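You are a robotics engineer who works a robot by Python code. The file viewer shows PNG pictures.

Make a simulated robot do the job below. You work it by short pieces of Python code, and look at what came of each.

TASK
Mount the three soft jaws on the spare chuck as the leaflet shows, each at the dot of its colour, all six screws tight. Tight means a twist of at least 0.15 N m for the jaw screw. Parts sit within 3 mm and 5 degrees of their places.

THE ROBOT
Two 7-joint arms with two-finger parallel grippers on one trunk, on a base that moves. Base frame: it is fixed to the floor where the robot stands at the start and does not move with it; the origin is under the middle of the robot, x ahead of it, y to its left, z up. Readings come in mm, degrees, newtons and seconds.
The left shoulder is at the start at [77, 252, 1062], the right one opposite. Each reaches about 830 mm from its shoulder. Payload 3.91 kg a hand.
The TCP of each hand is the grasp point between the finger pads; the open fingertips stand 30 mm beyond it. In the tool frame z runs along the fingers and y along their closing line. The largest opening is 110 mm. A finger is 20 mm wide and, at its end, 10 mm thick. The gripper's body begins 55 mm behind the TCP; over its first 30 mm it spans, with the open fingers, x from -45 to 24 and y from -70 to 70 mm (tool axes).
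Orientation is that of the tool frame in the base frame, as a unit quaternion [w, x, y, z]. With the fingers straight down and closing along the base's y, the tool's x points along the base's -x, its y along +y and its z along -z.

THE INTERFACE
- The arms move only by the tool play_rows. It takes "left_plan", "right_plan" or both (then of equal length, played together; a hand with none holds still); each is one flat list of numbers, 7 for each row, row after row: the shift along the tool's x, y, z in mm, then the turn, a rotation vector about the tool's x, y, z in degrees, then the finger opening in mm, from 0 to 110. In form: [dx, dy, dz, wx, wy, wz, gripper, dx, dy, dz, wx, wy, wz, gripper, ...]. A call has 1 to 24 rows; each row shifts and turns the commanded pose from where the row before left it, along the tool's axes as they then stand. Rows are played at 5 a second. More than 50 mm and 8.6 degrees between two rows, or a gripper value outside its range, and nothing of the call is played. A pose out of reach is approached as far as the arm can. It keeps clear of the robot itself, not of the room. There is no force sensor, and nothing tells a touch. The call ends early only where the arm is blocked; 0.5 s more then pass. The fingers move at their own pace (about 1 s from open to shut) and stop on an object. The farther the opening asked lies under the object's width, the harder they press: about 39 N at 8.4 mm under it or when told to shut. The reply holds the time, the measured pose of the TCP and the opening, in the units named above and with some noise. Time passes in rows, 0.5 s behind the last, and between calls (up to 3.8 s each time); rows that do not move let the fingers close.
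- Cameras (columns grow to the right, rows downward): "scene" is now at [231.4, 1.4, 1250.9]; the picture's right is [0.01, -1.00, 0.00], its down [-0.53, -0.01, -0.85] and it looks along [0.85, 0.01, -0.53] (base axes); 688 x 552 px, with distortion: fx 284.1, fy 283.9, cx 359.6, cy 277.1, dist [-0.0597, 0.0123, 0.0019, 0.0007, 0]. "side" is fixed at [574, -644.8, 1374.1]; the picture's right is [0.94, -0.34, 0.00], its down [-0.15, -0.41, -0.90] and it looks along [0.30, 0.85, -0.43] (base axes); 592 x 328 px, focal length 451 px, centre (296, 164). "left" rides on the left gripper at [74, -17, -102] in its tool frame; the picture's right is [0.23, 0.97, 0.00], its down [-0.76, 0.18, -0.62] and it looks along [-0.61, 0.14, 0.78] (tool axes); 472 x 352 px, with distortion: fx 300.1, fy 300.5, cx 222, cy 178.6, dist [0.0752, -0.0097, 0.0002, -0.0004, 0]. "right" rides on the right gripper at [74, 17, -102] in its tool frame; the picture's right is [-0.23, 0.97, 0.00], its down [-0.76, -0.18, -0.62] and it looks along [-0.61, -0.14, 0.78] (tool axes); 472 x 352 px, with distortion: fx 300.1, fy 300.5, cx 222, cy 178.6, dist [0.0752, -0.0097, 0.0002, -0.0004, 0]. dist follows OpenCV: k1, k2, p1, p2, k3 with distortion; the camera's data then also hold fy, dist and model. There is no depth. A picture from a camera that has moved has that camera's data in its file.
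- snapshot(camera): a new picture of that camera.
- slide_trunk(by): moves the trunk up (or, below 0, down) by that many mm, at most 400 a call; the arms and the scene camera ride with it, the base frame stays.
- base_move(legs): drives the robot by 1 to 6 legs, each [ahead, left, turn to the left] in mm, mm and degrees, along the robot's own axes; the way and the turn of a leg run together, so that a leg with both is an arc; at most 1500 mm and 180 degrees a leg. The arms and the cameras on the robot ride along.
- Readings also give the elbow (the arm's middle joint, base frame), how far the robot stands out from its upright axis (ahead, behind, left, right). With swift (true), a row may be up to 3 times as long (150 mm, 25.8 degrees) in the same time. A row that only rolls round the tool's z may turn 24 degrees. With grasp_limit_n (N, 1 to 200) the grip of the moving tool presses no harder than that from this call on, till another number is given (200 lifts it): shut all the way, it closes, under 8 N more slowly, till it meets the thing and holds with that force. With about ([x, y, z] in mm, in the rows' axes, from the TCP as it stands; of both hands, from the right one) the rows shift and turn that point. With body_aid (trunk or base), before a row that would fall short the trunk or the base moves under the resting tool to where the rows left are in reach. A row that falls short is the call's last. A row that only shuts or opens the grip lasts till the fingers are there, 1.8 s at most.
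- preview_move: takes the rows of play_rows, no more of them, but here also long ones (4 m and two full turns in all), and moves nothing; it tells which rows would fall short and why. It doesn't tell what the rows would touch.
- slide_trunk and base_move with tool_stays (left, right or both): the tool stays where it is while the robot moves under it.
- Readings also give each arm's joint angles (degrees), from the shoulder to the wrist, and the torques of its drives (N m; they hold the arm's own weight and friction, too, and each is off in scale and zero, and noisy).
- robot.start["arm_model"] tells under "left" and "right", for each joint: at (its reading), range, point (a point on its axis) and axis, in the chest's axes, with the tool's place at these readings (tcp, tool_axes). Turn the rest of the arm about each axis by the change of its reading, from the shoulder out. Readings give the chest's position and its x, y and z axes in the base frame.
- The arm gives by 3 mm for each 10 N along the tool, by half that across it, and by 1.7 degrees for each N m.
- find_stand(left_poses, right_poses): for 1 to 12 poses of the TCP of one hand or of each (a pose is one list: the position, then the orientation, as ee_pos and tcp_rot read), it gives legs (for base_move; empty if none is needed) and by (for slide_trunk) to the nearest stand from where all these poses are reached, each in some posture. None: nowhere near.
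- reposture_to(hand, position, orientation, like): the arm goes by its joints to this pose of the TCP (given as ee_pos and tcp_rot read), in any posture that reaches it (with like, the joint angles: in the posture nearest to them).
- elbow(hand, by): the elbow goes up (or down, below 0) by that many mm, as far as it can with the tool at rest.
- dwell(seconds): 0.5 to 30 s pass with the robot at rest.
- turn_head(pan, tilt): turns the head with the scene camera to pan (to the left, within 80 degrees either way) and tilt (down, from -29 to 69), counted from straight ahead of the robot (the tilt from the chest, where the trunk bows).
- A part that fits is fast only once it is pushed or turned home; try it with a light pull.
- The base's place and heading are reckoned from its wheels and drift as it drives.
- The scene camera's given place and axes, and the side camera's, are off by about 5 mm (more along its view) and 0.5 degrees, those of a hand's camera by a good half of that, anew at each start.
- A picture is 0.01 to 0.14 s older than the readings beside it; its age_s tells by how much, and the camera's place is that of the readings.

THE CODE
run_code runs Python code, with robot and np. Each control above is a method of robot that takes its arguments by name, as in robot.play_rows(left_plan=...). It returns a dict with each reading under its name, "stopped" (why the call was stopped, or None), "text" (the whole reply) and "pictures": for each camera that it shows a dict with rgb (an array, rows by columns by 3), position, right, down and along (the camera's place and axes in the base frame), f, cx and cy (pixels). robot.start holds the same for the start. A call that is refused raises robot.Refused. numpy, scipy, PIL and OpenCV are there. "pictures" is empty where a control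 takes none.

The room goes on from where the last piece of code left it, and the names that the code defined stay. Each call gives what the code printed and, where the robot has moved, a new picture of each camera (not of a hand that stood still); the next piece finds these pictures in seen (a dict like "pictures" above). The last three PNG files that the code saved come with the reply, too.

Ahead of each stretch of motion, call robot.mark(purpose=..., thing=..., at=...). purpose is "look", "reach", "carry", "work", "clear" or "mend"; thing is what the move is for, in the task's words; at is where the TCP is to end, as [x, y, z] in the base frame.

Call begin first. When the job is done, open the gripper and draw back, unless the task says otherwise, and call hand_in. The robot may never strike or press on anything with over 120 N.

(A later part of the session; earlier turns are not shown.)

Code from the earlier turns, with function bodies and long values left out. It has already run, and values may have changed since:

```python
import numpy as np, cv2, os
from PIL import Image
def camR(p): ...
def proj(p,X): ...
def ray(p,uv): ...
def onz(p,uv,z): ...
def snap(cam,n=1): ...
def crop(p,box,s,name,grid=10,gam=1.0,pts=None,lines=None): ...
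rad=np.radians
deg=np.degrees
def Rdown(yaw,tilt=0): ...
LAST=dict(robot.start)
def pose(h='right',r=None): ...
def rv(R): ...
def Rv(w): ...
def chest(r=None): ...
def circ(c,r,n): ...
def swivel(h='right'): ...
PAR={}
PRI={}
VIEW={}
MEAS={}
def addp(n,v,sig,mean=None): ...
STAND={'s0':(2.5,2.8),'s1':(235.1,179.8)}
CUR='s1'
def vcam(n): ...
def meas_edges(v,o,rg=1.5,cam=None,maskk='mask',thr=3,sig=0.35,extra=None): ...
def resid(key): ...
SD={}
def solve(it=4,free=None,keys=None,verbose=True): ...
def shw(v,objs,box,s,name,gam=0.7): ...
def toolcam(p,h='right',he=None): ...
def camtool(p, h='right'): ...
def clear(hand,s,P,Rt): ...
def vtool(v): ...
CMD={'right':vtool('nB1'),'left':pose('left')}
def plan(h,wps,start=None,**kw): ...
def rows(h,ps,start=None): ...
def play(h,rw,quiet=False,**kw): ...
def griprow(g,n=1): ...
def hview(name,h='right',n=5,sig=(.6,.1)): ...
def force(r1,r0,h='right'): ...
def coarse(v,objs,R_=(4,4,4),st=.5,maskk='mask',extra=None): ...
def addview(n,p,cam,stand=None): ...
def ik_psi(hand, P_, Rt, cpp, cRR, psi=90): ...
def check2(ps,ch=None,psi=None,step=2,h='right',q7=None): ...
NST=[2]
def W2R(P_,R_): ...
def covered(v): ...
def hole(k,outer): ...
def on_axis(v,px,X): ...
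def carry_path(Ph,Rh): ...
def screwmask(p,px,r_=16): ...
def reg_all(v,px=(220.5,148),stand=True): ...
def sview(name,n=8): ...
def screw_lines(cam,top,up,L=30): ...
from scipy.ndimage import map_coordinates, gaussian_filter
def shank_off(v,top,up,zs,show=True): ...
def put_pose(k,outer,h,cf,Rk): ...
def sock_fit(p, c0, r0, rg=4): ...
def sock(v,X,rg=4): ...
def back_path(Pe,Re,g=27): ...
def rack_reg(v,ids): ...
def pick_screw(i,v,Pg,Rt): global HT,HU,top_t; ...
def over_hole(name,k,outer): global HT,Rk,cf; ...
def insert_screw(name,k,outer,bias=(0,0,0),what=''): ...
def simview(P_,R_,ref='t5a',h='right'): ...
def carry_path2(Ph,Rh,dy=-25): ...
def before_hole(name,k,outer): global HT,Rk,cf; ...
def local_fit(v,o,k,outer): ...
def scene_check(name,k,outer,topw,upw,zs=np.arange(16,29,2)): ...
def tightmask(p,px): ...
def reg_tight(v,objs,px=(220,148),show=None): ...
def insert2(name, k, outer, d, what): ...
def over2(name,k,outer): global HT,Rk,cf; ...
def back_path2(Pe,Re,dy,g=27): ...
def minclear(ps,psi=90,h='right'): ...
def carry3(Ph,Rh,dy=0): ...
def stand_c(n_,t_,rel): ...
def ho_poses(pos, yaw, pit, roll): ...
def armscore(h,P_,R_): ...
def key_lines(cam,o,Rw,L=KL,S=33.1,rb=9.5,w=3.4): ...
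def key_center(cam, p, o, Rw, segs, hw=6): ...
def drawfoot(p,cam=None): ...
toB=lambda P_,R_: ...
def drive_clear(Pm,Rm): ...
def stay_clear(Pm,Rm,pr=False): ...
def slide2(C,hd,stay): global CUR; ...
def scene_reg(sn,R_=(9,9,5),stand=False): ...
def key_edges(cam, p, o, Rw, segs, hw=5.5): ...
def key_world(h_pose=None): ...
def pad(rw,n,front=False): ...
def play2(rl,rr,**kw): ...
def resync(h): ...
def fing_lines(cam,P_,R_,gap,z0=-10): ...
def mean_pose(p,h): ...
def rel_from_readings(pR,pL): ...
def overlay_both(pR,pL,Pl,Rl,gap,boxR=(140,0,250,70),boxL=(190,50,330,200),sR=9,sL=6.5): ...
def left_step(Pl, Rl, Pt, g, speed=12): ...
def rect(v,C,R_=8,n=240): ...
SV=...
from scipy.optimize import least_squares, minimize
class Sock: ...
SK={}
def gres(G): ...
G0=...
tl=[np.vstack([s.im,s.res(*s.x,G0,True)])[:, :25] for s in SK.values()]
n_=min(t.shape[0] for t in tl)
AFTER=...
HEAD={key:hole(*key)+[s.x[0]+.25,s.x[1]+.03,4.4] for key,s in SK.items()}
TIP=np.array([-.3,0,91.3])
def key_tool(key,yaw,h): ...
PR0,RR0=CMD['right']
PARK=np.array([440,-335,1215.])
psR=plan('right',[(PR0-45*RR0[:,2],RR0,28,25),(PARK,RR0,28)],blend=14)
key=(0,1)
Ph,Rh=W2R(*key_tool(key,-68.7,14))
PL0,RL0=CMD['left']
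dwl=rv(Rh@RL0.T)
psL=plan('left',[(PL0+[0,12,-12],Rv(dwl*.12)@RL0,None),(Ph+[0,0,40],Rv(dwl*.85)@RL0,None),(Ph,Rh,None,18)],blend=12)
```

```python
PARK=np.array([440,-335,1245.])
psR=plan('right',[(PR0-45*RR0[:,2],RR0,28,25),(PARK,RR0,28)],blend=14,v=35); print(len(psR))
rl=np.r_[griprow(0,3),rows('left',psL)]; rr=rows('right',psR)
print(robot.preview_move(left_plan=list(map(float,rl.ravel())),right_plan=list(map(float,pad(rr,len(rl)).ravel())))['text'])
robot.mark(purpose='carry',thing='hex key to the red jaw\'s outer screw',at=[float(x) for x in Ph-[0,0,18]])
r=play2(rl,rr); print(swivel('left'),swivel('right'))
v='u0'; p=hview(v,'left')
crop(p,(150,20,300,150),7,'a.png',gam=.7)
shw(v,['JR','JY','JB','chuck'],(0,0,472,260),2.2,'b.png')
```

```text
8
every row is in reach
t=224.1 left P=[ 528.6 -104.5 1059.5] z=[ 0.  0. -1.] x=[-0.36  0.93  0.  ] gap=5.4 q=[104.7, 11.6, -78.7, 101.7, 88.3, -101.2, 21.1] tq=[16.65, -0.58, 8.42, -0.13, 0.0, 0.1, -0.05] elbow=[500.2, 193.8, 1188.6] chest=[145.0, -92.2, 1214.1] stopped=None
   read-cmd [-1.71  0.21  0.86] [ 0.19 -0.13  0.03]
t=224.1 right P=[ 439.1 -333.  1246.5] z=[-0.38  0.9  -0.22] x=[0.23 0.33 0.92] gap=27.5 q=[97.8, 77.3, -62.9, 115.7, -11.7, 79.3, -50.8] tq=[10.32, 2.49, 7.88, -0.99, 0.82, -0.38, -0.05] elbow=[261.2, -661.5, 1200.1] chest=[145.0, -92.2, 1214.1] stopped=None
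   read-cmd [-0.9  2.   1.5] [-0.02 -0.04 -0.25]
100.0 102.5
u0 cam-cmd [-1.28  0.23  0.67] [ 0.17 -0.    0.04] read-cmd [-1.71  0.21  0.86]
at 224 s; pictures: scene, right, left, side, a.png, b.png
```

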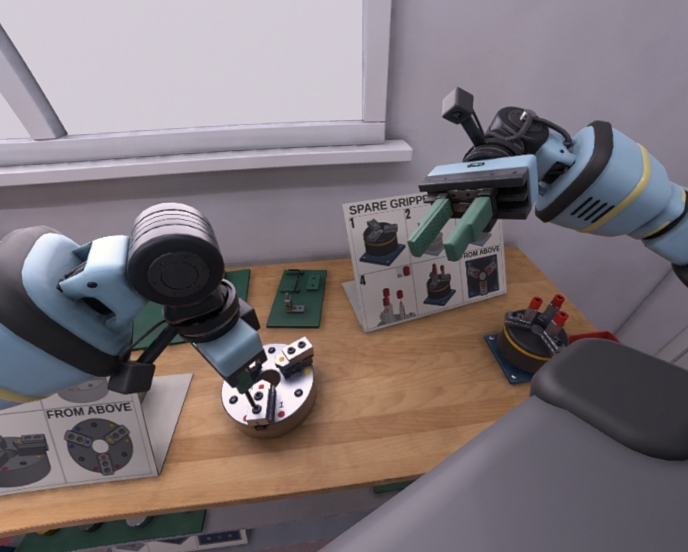

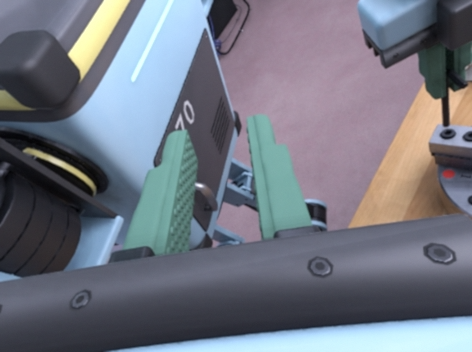

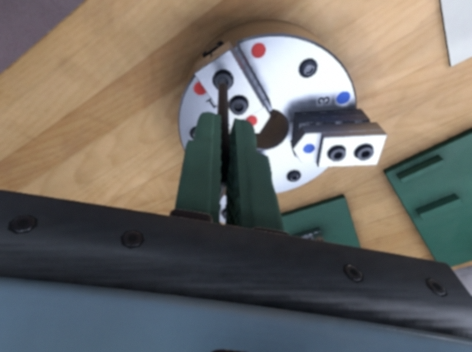

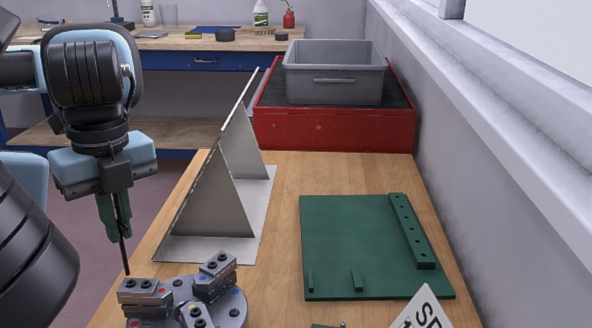

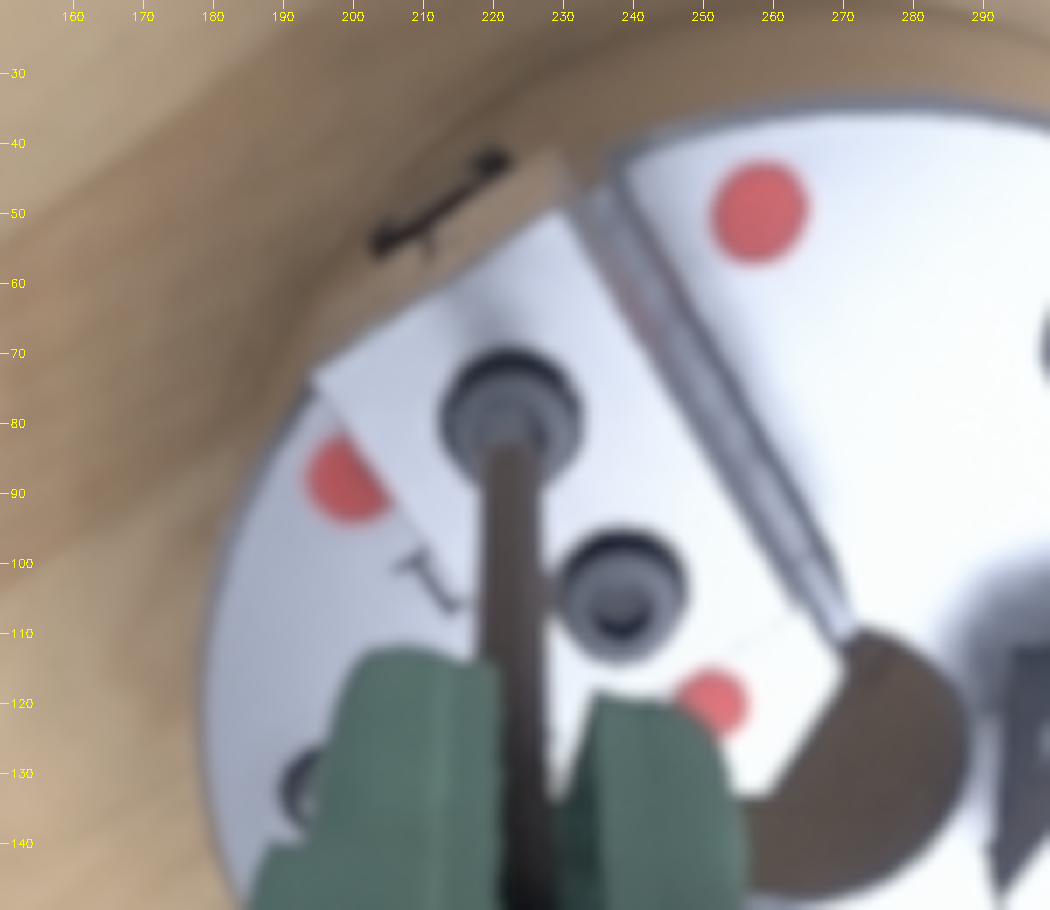

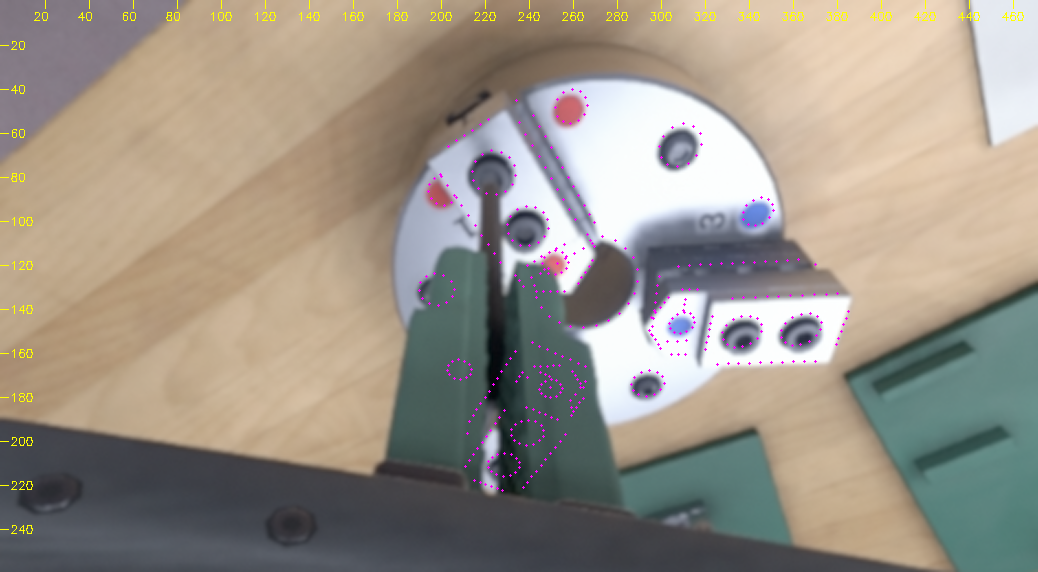

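```python
def headmask(v,r_=9.5):
    m=np.zeros(VIEW[v]['mask'].shape,np.uint8); cam=vcam(v)
    for key in HEAD:
        pts=np.r_[circ(hole(*key),r_,16)[:,:3],circ(hole(*key)+[0,0,4.4],r_-1,16)[:,:3]]
        cv2.fillConvexPoly(m,cv2.convexHull(proj(cam,pts).round().astype(np.int32)),1)
    return m>0
def keymask(p):
    tl=toolcam(p,'left'); m=np.zeros(p['mask'].shape,np.uint8); pts=np.array([(x,y,z) for x in(-4,4) for y in(-4.5,4.5) for z in(0,93)])
    cv2.fillConvexPoly(m,cv2.convexHull(proj(tl,pts).round().astype(np.int32)),1); return m>0
def regL(v,R_=(4,4,3),sig=(2.5,.2),pr=True):
    p=VIEW[v]
    if p['cam']=='left': p['mask']=p['mask']|keymask(p)
    PAR['v_'+v][:]=PRI['v_'+v][0]; PRI['v_'+v][1][:3]=sig[0]; PRI['v_'+v][1][3:]=sig[1]; J_=['JR','JY','JB']
    o=coarse(v,J_+['chuck'],R_,st=.5 if R_[0]<5 else 1,extra=headmask(v)) if R_ else None
    for rg in (2,1.5,1.5):
        hm=headmask(v)
        for o_ in J_: meas_edges(v,o_,rg,thr=1.5,extra=hm)
        meas_edges(v,'chuck',rg,thr=1.5,extra=covered(v)); solve(2,free=['v_'+v],verbose=False)
    if pr: print(v,o,'sd',SD['v_'+v],[(len(resid((v,o_))),round(float(np.median(np.abs(resid((v,o_))))*.35),2)) for o_ in J_+['chuck'] if len(resid((v,o_)))])
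regL(v); Pv,Rv_=vtool(v); print('vis-cmd',Pv-CMD['left'][0],rv(Rv_@CMD['left'][1].T),'tip-head',Pv+Rv_@TIP-HEAD[key])
def tip_lines(cam,P_,R_,tip=None,L=40):
    tip=TIP if tip is None else tip; th=rad(np.arange(0,361,60)); hx=np.c_[3.25*np.cos(th),3.25*np.sin(th),0*th]
    return [proj(cam,(tip+hx)@R_.T+P_),proj(cam,np.array([tip,tip-[0,0,L]])@R_.T+P_)]
def head_lines(cam,key,dz=0): return [proj(cam,circ(HEAD[key]+[0,0,dz],r_,30)[np.r_[:30,0],:3]) for r_ in(6.5,3.7)]
crop(p,(200,60,255,120),15,'a.png',gam=.7,lines=tip_lines(vcam(v),Pv,Rv_)+head_lines(vcam(v),key)+head_lines(vcam(v),(0,0)))
sd=snap('side',8); addview('uS0',sd,'side'); regL('uS0',(4,4,4),(3,.3))
crop(sd,(108,250,168,305),15,'b.png',gam=.6,lines=tip_lines(vcam('uS0'),Pv,Rv_)+head_lines(vcam('uS0'),key)+head_lines(vcam('uS0'),(0,0)))
im=p['rgb'].copy(); im[p['mask']]//=2; Image.fromarray(im).save('c.png')
```

```text
u0 (array([ 1. , -1.5,  0. ]), 4.14, 210) sd [0.4  0.41 0.26 0.09 0.09 0.05] [(37, 0.16), (57, 0.15), (66, 0.26)]
vis-cmd [-2.38  3.81  0.84] [0.34 0.26 0.03] tip-head [-1.02  2.19 14.84]
uS0 (array([0. , 0. , 0.5]), 2.87, 263) sd [1.27 1.48 0.96 0.12 0.1  0.08] [(57, 0.32), (34, 0.2), (56, 0.19), (40, 0.23)]
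at 224 s; pictures: a.png, b.png, c.png
```

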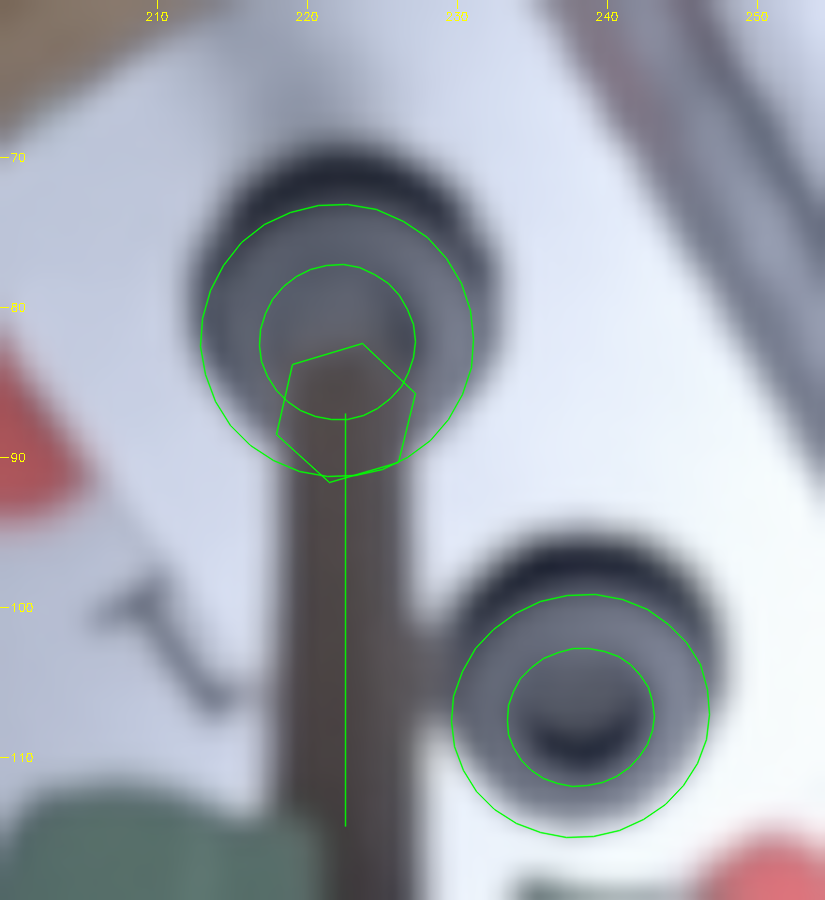

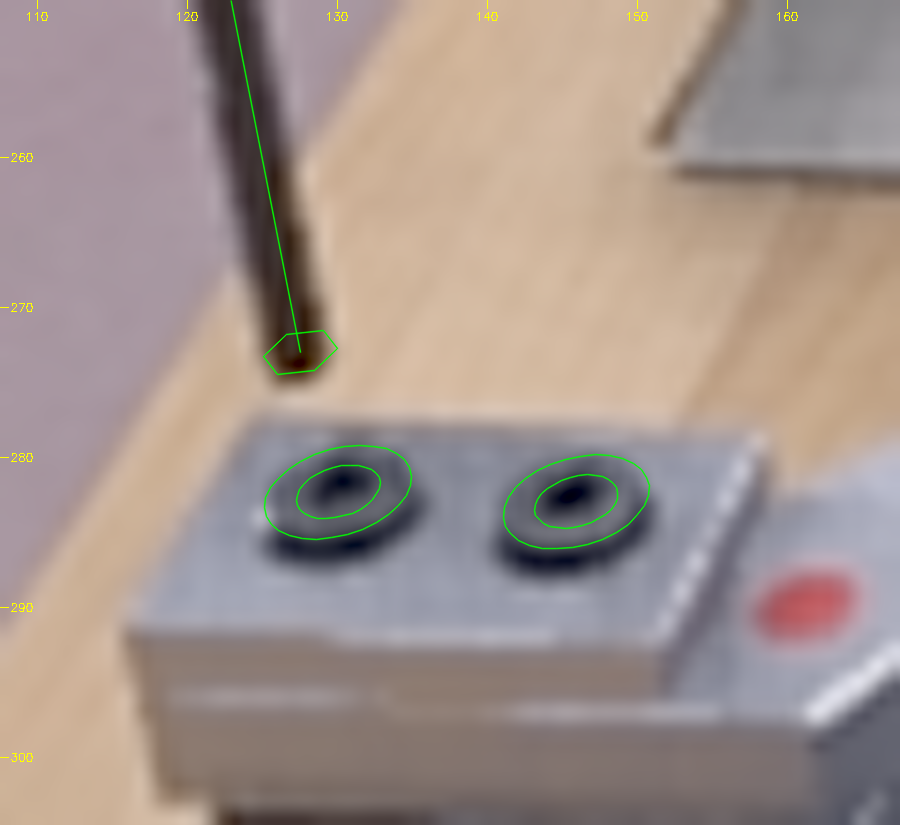

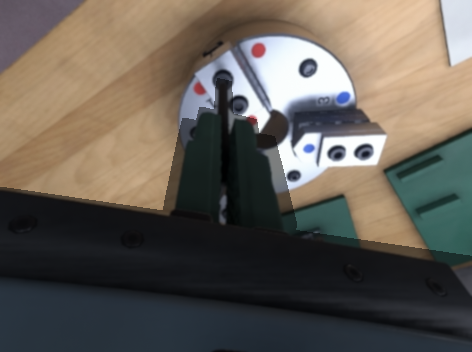

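```python
def roll_rows(a,g=0,mx=23.9):
    n=int(np.ceil(abs(a)/mx)); rw=griprow(g,n); rw[:,5]=a/n; return rw
def shift_rows(d,R_=None,v=8,g=0):
    R_=CMD['left'][1] if R_ is None else R_; d=np.array(d,float); n=max(1,int(np.ceil(np.linalg.norm(d)/v))); rw=griprow(g,n); rw[:,:3]=R_.T@d/n; return rw
d=Pv+Rv_@TIP-HEAD[key]
r=play('left',np.r_[shift_rows(np.array([0,0,4.5])-d,v=6),roll_rows(-120)])
v='u1'; p=hview(v,'left'); regL(v); Pv,Rv_=vtool(v); print('vis-cmd',Pv-CMD['left'][0],rv(Rv_@CMD['left'][1].T),'tip-head',Pv+Rv_@TIP-HEAD[key],'yaw',deg(np.arctan2(-Rv_[1,0],-Rv_[0,0])))
def look_key(v,key,dz=0,side=True,tip=None):
    p=VIEW[v]; Pv,Rv_=vtool(v); oth=(key[0],1-key[1])
    A=crop(p,(196,58,251,118),10,'a.png',gam=.7,lines=tip_lines(vcam(v),Pv,Rv_,tip)+head_lines(vcam(v),key,dz)); B=crop(p,(196,58,251,118),10,'a.png',gam=.7)
    Image.fromarray(np.hstack([A,B])).save('a.png')
    if side:
        sd=snap('side',8); cam=vcam('uS0'); q=proj(cam,HEAD[key])[0].astype(int); box=(q[0]-20,min(q[1]-24,288),q[0]+20,min(q[1]+16,328))
        A=crop(sd,box,14,'b.png',gam=.6,lines=tip_lines(cam,Pv,Rv_,tip)+head_lines(cam,key,dz)); B=crop(sd,box,14,'b.png',gam=.6); Image.fromarray(np.hstack([A,B])).save('b.png'); p['side']=sd
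look_key(v,key)
```

```text
t=226.1 left P=[ 531.2 -105.8 1047.3] z=[-0.  0. -1.] x=[-0.62 -0.78 -0.  ] gap=5.4 q=[106.3, 11.9, -82.1, 101.2, 89.4, -97.9, 140.9] tq=[16.54, -0.5, 8.45, -0.31, -0.02, 0.03, 0.02] elbow=[498.7, 198.4, 1197.4] chest=[147.7, -90.9, 1212.5] stopped=None
   cmd [ 531.33 -106.9  1048.31] read-cmd [-0.13  1.1  -1.01] [0.21 0.1  0.28]
u1 cam-cmd [-1.21  0.81 -1.18] [0.07 0.28 0.22] read-cmd [-0.13  1.1  -1.01]
u1 (array([0.5, 1. , 0.5]), 3.58, 305) sd [0.32 0.3  0.19 0.07 0.07 0.05] [(55, 0.35), (30, 0.21), (60, 0.49), (83, 0.3)]
vis-cmd [-1.69  3.69 -0.72] [0.15 0.37 0.43] tip-head [0.59 0.08 2.94] yaw 51.59169589078348
at 226 s; pictures: scene, left, side, a.png, b.png
```

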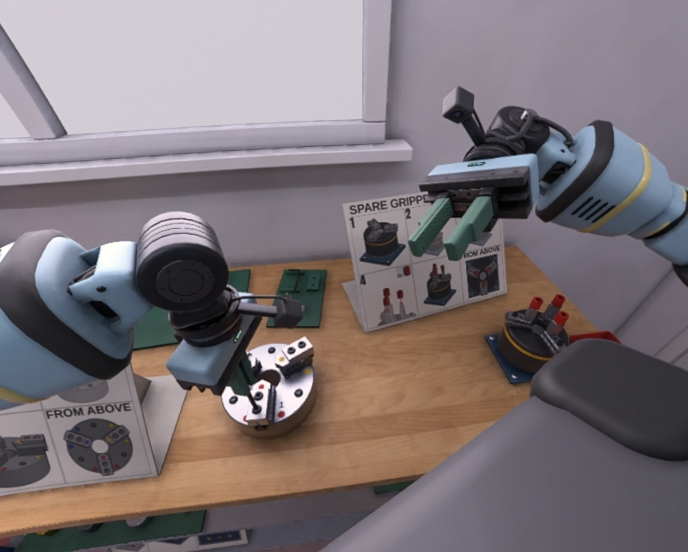

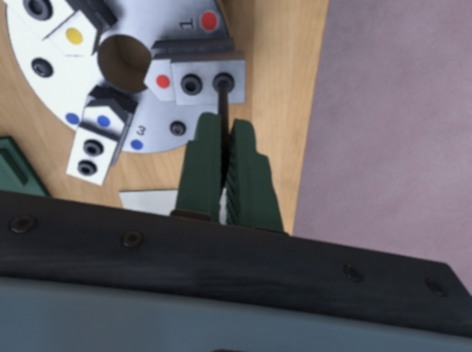

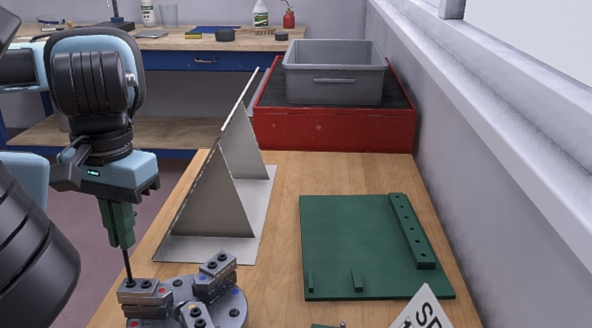

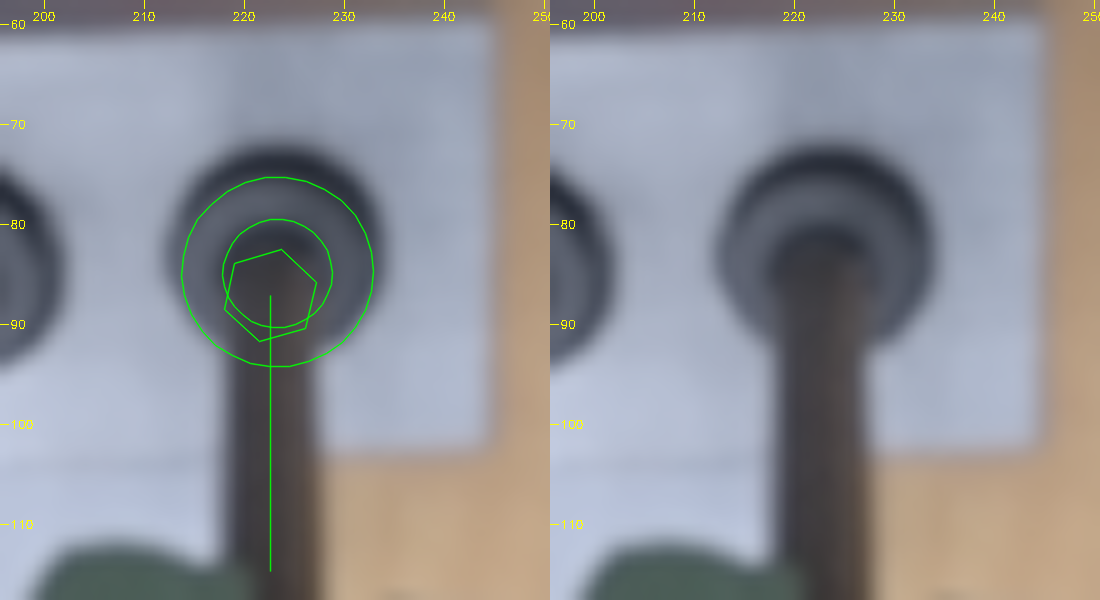

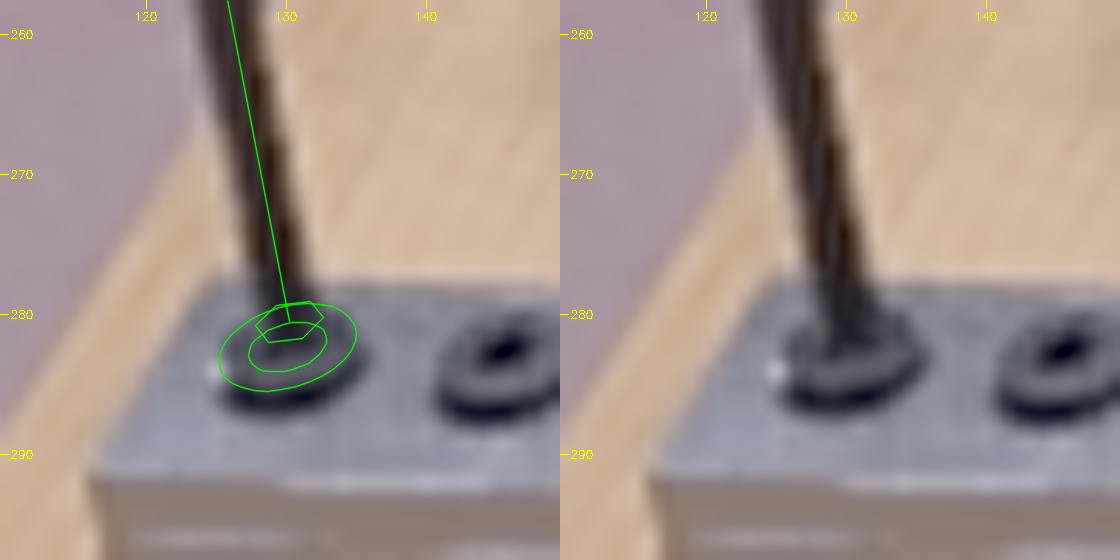

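```python
robot.mark(purpose='work',thing='tighten the red jaw\'s outer screw',at=[float(x) for x in CMD['left'][0]-[0,0,8]])
r0=LAST
r=play('left',np.r_[shift_rows([-.45,0,-1.4],v=3),shift_rows([0,0,-6.6],v=2.5)]); print('F',force(r,r0,'left'))
v='u2'; p=hview(v,'left'); regL(v); Pv,Rv_=vtool(v); print('vis-cmd',Pv-CMD['left'][0],rv(Rv_@CMD['left'][1].T),'tip-head',Pv+Rv_@TIP-HEAD[key])
look_key(v,key)
```

```text
t=227.3 left P=[ 530.2 -107.2 1040.6] z=[-0.  0. -1.] x=[-0.63 -0.78  0.  ] gap=5.4 q=[105.8, 11.8, -82.5, 101.5, 88.7, -97.5, 141.0] tq=[15.3, 0.25, 7.43, -0.23, 0.0, 0.25, -0.05] elbow=[500.2, 194.8, 1190.3] chest=[147.9, -91.0, 1212.3] stopped=None
   cmd [ 530.88 -106.9  1040.31] read-cmd [-0.68 -0.3   0.29] [0.16 0.2  0.02]
F [ 0.13  1.03 -3.09]
u2 cam-cmd [-0.71  0.13  1.27] [0.14 0.16 0.03] read-cmd [-0.68 -0.3   0.29]
u2 (array([1. , 0.5, 1. ]), 3.6, 303) sd [0.31 0.29 0.19 0.07 0.07 0.05] [(49, 0.28), (32, 0.24), (60, 0.49), (84, 0.29)]
vis-cmd [-2.92  3.02  1.01] [0.23 0.28 0.19] tip-head [-0.93 -0.46 -3.32]
at 227 s; pictures: scene, left, side, a.png, b.png
```

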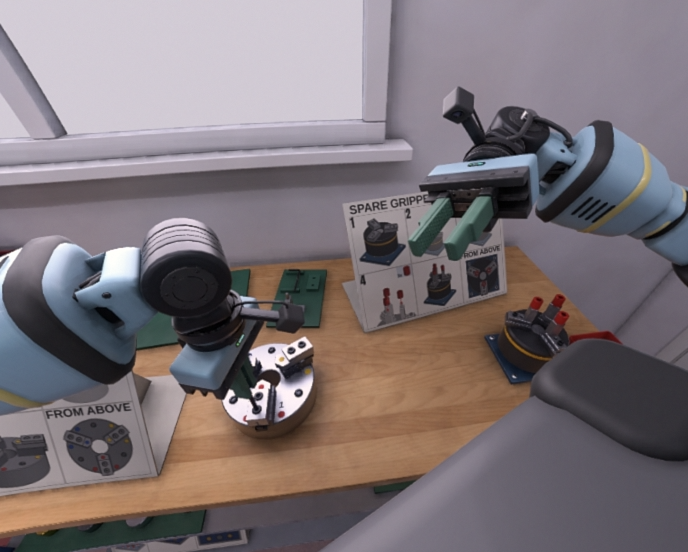

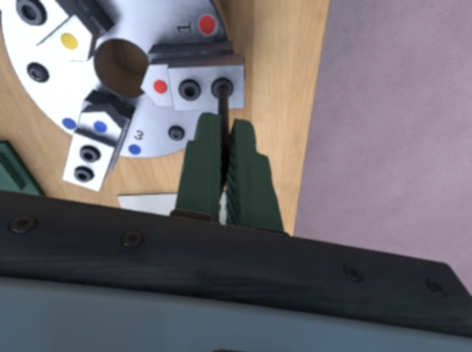

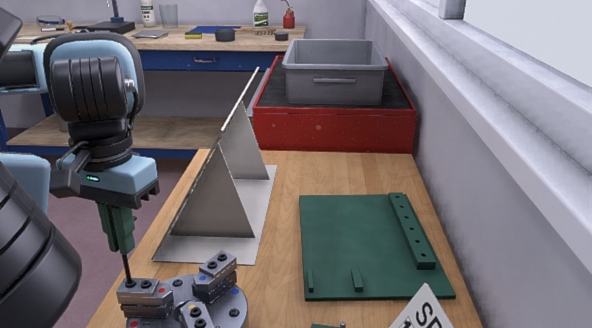

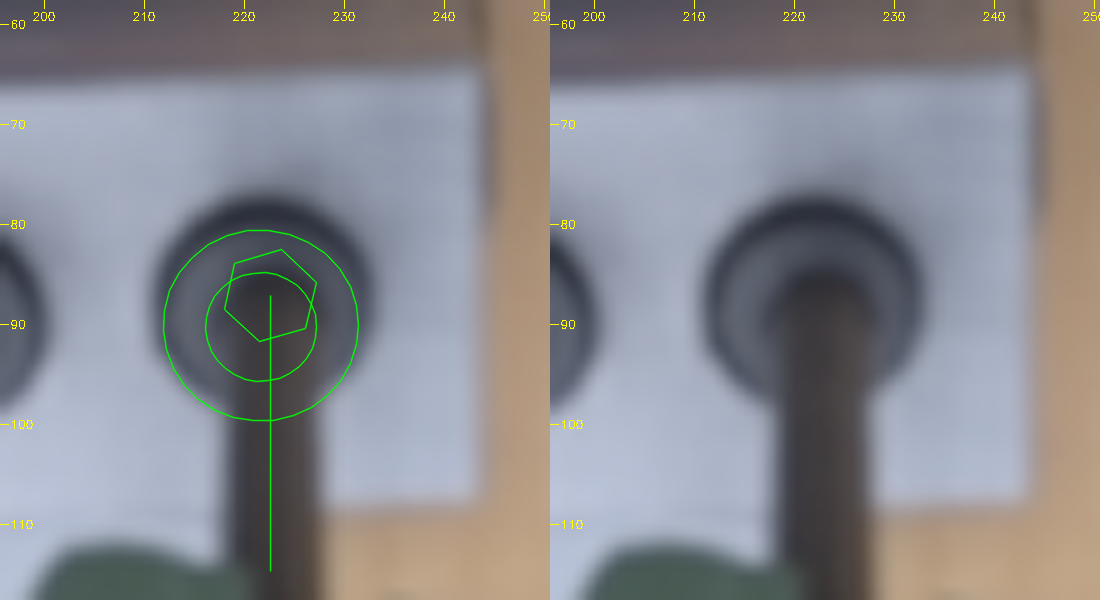

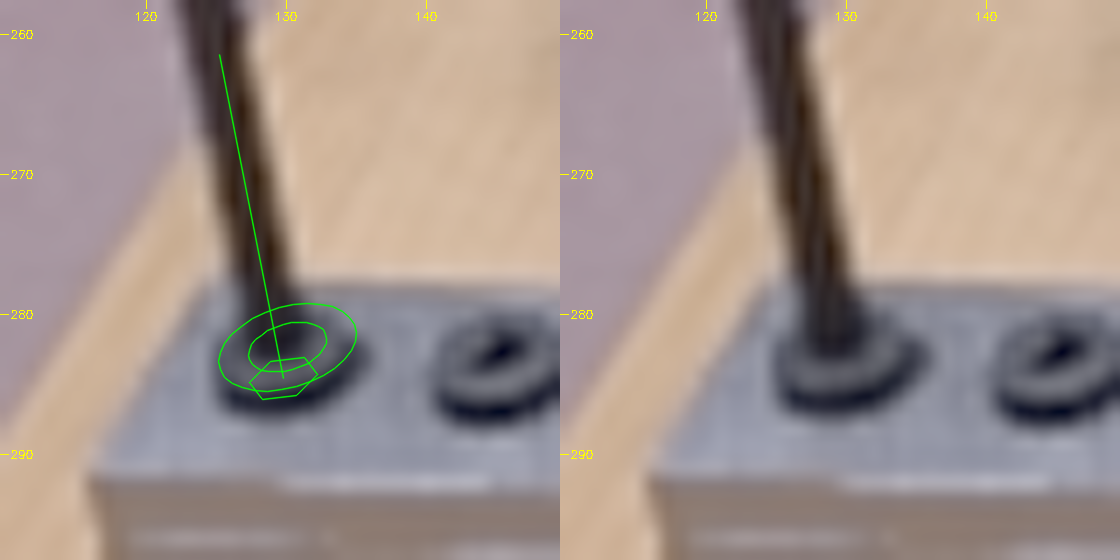

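```python
rfree=r0
def after(name,key,dz=0,look=True):
    p=hview(name,'left'); regL(name,R_=(3,3,3),pr=False); Pv,Rv_=vtool(name); d=Pv+Rv_@TIP-HEAD[key]
    print(name,'J7',LAST['left_joint angles'][6],'tq',LAST['left_joint torques'][4:],'F',force(LAST,rfree,'left'),'tip-head',d,'cmd z',round(CMD['left'][0][2]-TIP[2]-HEAD[key][2],2),'yaw',round(deg(np.arctan2(-Rv_[1,0],-Rv_[0,0])),1),'gap',LAST['left_finger_gap'])
    if look: look_key(name,key,dz)
    return d
r=play('left',np.r_[shift_rows([.6,.4,-1.],v=3),roll_rows(143)],quiet=True)
d=after('u3',key,-.5)
```

```text
u3 cam-cmd [-0.89 -0.01  1.48] [0.31 0.05 0.2 ] read-cmd [-2.18  0.4   0.99]
u3 J7 -2.1 tq [-0.08, 0.25, -0.04] F [-0.63  1.3  -4.09] tip-head [ 0.18  0.45 -3.23] cmd z -5.34 yaw -91.5 gap 5.4
at 229 s; pictures: scene, left, side, a.png, b.png
```

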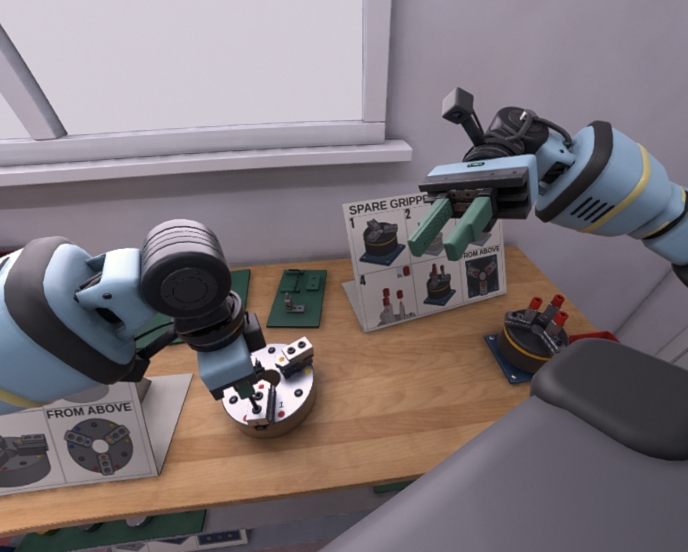

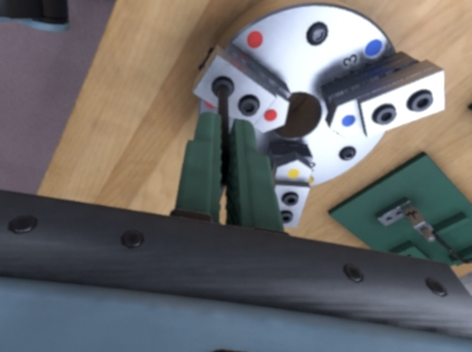

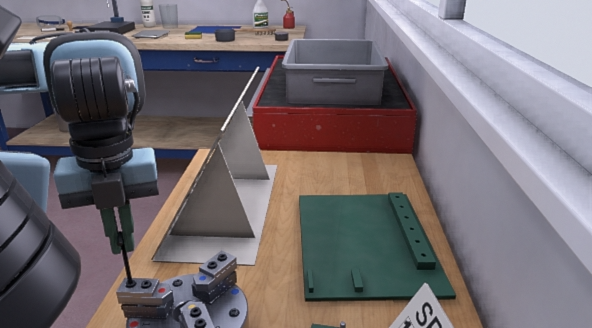

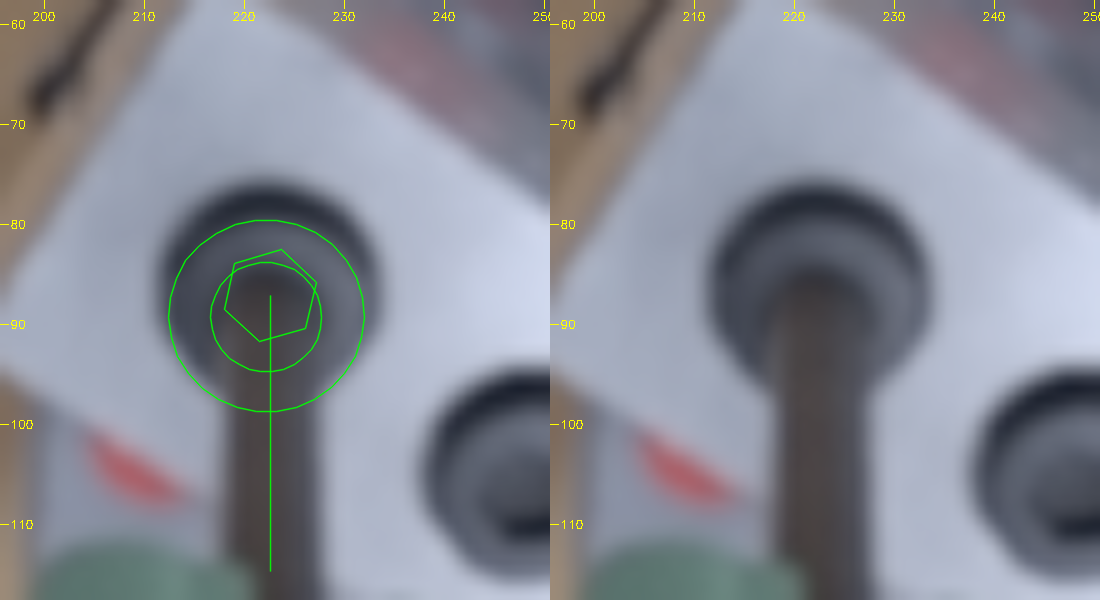

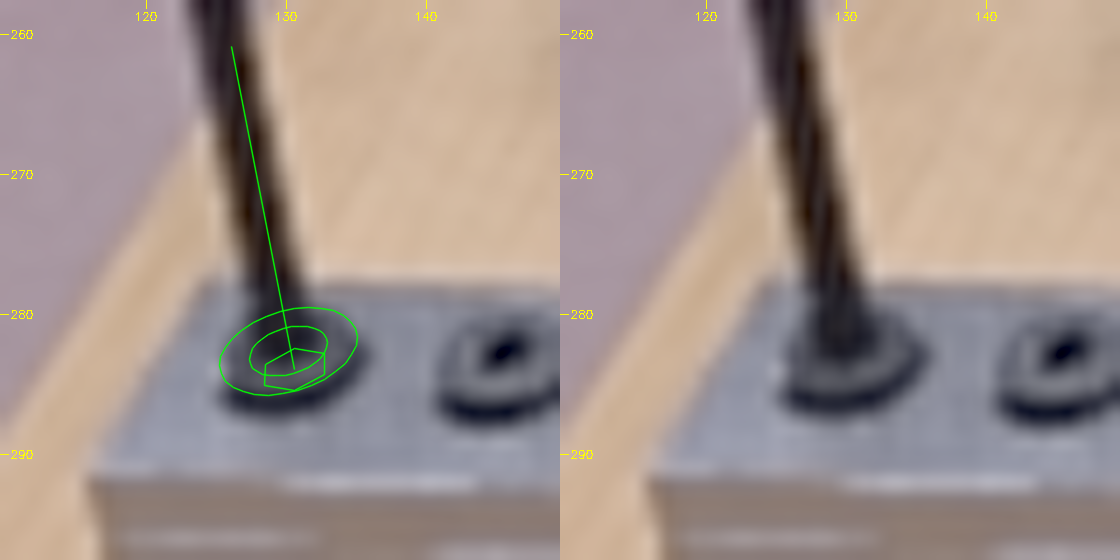

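```python
r=play('left',roll_rows(157),quiet=True)
d=after('u4',key,-1.); print(pose('left')[0],VIEW['u4']['q'])
def side_diff(a,b,key,name='c.png'):
    cam=vcam('uS0'); q=proj(cam,HEAD[key])[0].astype(int); box=(q[0]-12,min(q[1]-12,304),q[0]+12,min(q[1]+12,328))
    Image.fromarray(np.hstack([crop(VIEW[n]['side'],box,20,name,gam=.6,grid=5) for n in(a,b)])).save(name)
side_diff('u2','u4',key)
```

```text
u4 cam-cmd [-1.87  0.56  1.2 ] [-0.21 -0.23 -0.44] read-cmd [ 0.82  0.9  -0.01]
u4 J7 -159.5 tq [0.09, 0.12, -0.05] F [-1.04  1.83 -1.61] tip-head [ 0.34 -0.45 -3.94] cmd z -5.34 yaw 110.9 gap 5.4
[ 532.3 -105.6 1039.3] [106.9, 12.2, -83.6, 101.8, 89.3, -96.1, -159.5]
at 231 s; pictures: scene, left, side, a.png, b.png, c.png
```

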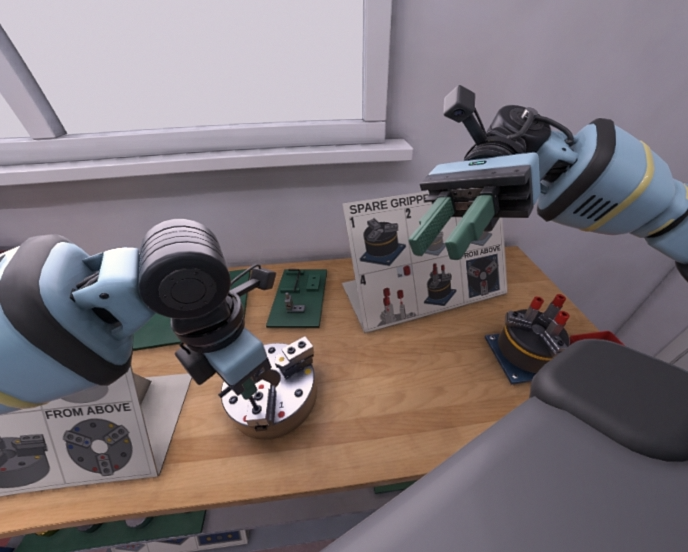

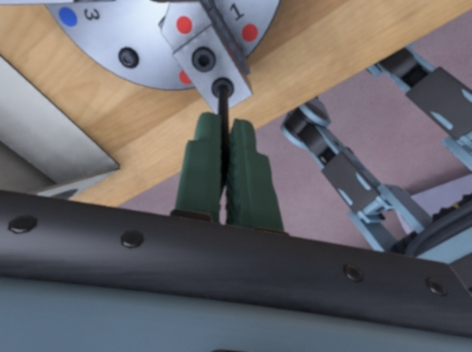

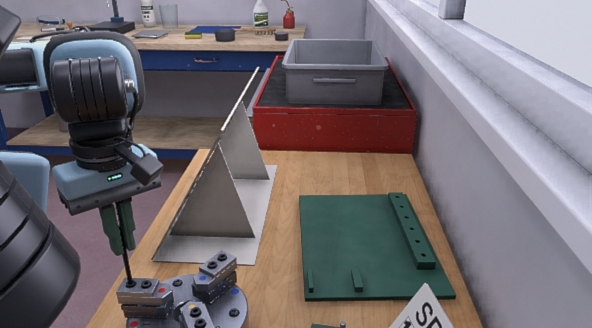

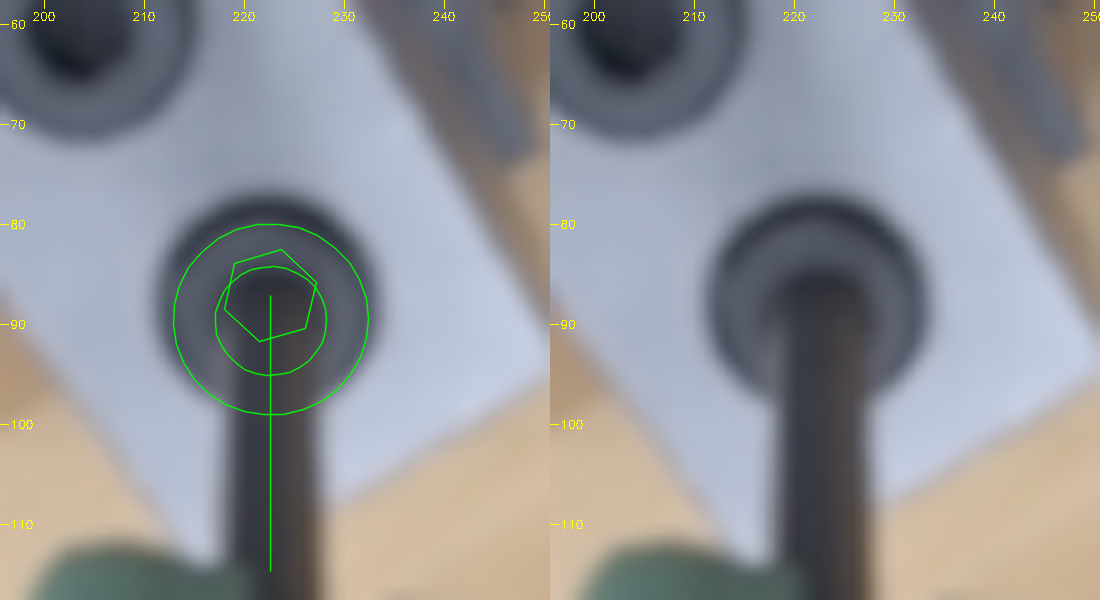

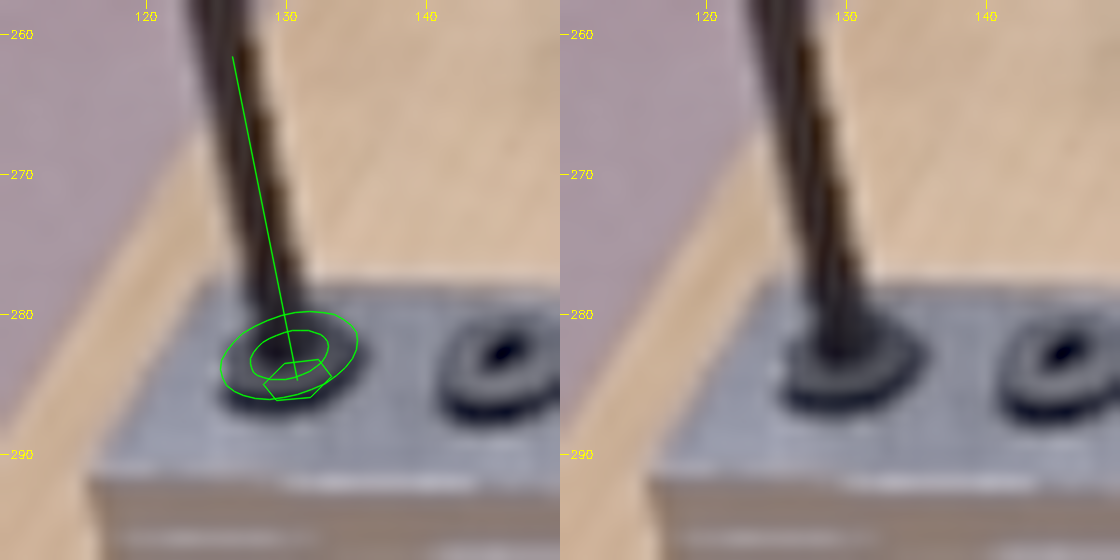

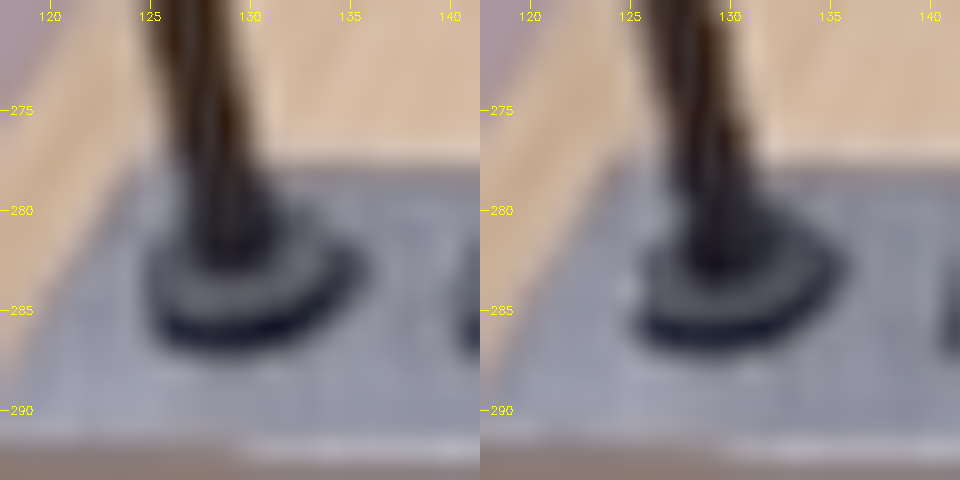

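```python
def reprior(v,sig=(.7,.1)):
    p=VIEW[v]; Pc,Rc=camtool(p,'left'); Pr,Rr=p['tool']; PRI['v_'+v][0][:3]=camR(p)@((Pr-Pc)/2); PRI['v_'+v][1][:3]=sig[0]; PRI['v_'+v][1][3:]=sig[1]
US=['u0','u1','u2','u3','u4']
for n in US: reprior(n)
addp('s9',PAR[CUR].copy(),[4,4,.4]) if 's9' not in PAR else None
NST[0]=10; CUR='s9'
for n in US: VIEW[n]['stand']='s9'
old=PAR['he_left'].copy()
solve(5,free=['he_left','s9']+['v_'+n for n in US]); print(old,'->',PAR['he_left'],SD['he_left'],PAR['s9'])
for n in US:
    regL(n,R_=None,sig=(1.5,.12),pr=False); Pv,Rv_=vtool(n); print(n,'tip-head',Pv+Rv_@TIP-HEAD[key],'z axis',np.round(deg(Rv_[:2,2]),2),'v',PAR['v_'+n])
# the key's outline in the left picture against the tool axis
p=VIEW['u0']; tl=toolcam(p,'left'); out=[]
for z in (62,66,70,74,78):
    t=np.arange(-6,6.01,.05); q=proj(tl,np.c_[0*t-.3,t,0*t+z]); g=gaussian_filter(map_coordinates(p['f32'].mean(2),[q[:,1],q[:,0]],order=3),2); dd=np.gradient(g); a,b=t[dd.argmin()],t[dd.argmax()]; out.append((z,a,b,(a+b)/2))
print(np.array(out))
```

```text
Traceback (most recent call last):
  File "code22", line 84, in solve
    r0=resid(key)
  File "code22", line 63, in resid
    v,o=key[:2]; M=MEAS[key]; p=vcam(v)
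                                ~~~~^^^
  File "code22", line 18, in vcam
    R,t=drift(p['stand']); q['position']=R@q['position']+t
        ~~~~~^^^^^^^^^^^^
  File "code22", line 14, in drift
    d=PAR[st_]; R=Rz(rad(d[2])); c=np.array([*STAND[st_],0]); return R,c-R@c+[d[0],d[1],0]
                                              ~~~~~^^^^^
KeyError: 's9'
at 231 s; pictures: none, as the robot has not moved
```

```python
STAND['s9']=STAND['s8']
solve(5,free=['he_left','s9']+['v_'+n for n in US]); print(old,'->',PAR['he_left'],SD['he_left'],PAR['s9'])
for n in US:
    regL(n,R_=None,sig=(1.5,.12),pr=False); Pv,Rv_=vtool(n); print(n,'tip-head',Pv+Rv_@TIP-HEAD[key],'z axis',np.round(deg(Rv_[:2,2]),2),'v',PAR['v_'+n])
p=VIEW['u0']; tl=toolcam(p,'left'); out=[]
for z in (62,66,70,74,78):
    t=np.arange(-6,6.01,.05); q=proj(tl,np.c_[0*t-.3,t,0*t+z]); g=gaussian_filter(map_coordinates(p['f32'].mean(2),[q[:,1],q[:,0]],order=3),2); dd=np.gradient(g); a,b=t[dd.argmin()],t[dd.argmax()]; out.append((z,a,b,(a+b)/2))
print(np.array(out))
print([np.round(resid(k)*.5,1) for k in MEAS if k[0][:2]=='FL'])
```

```text
median px 0.278 last step 0.007
[-0.3  -0.02 -3.79  0.08 -0.03 -0.08] -> [-0.2   0.02 -4.02  0.08 -0.04 -0.07] [0.26 0.18 0.24 0.06 0.09 0.09] [-1.31  1.94  0.16]
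u0 tip-head [-0.98  2.02 14.33] z axis [-0.14  0.27] v [ 0.6  -0.14  0.04  0.17 -0.13  0.07]
u1 tip-head [0.72 0.21 2.62] z axis [-0.33  0.12] v [-0.92  0.33  0.12 -0.02  0.07  0.03]
u2 tip-head [-0.73 -0.4  -3.44] z axis [-0.31  0.28] v [ 0.24 -0.72  0.01 -0.06  0.13  0.15]
u3 tip-head [ 0.15  0.26 -3.66] z axis [-0.2   0.32] v [ 0.16 -0.35 -0.6   0.04 -0.09 -0.11]
u4 tip-head [ 0.3  -0.26 -4.21] z axis [ 0.06 -0.05] v [-0.49 -1.07 -0.37 -0.23  0.08 -0.01]
[[62.   -2.9   3.15  0.12]
 [66.   -2.95 -5.75 -4.35]
 [70.   -2.85  2.7  -0.08]
 [74.   -2.85  2.85 -0.  ]
 [78.   -2.85  3.    0.07]]
[array([-0.3,  0.2]), array([-0. , -0.4]), array([-0.5, -0.1]), array([ 0.4, -0.2]), array([0.6, 0.6]), array([-0.4,  0. ]), array([-0.3,  0. ])]
at 231 s; pictures: none, as the robot has not moved
```

```python
r=play('left',np.r_[shift_rows([0,0,7],v=3.6),roll_rows(-300)],quiet=True); rfree=LAST
d=after('u5',key,-.8)
s=Sock(VIEW['u5'],vcam('u5'),HEAD[key]-[0,0,.8]); print(VIEW['u5']['q'])
side_diff('u1','u5',key)
```

```text
u5 cam-cmd [-1.56  0.77  0.16] [-0.02  0.21  0.41] read-cmd [-0.38  0.7   0.09]
u5 J7 141.1 tq [0.09, 0.05, 0.01] F [0. 0. 0.] tip-head [0.1  0.02 1.73] cmd z 1.66 yaw 51.7 gap 5.4
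[108.1, 12.1, -84.2, 101.3, 90.8, -95.8, 141.1]
at 234 s; pictures: scene, left, side, a.png, b.png, c.png
```

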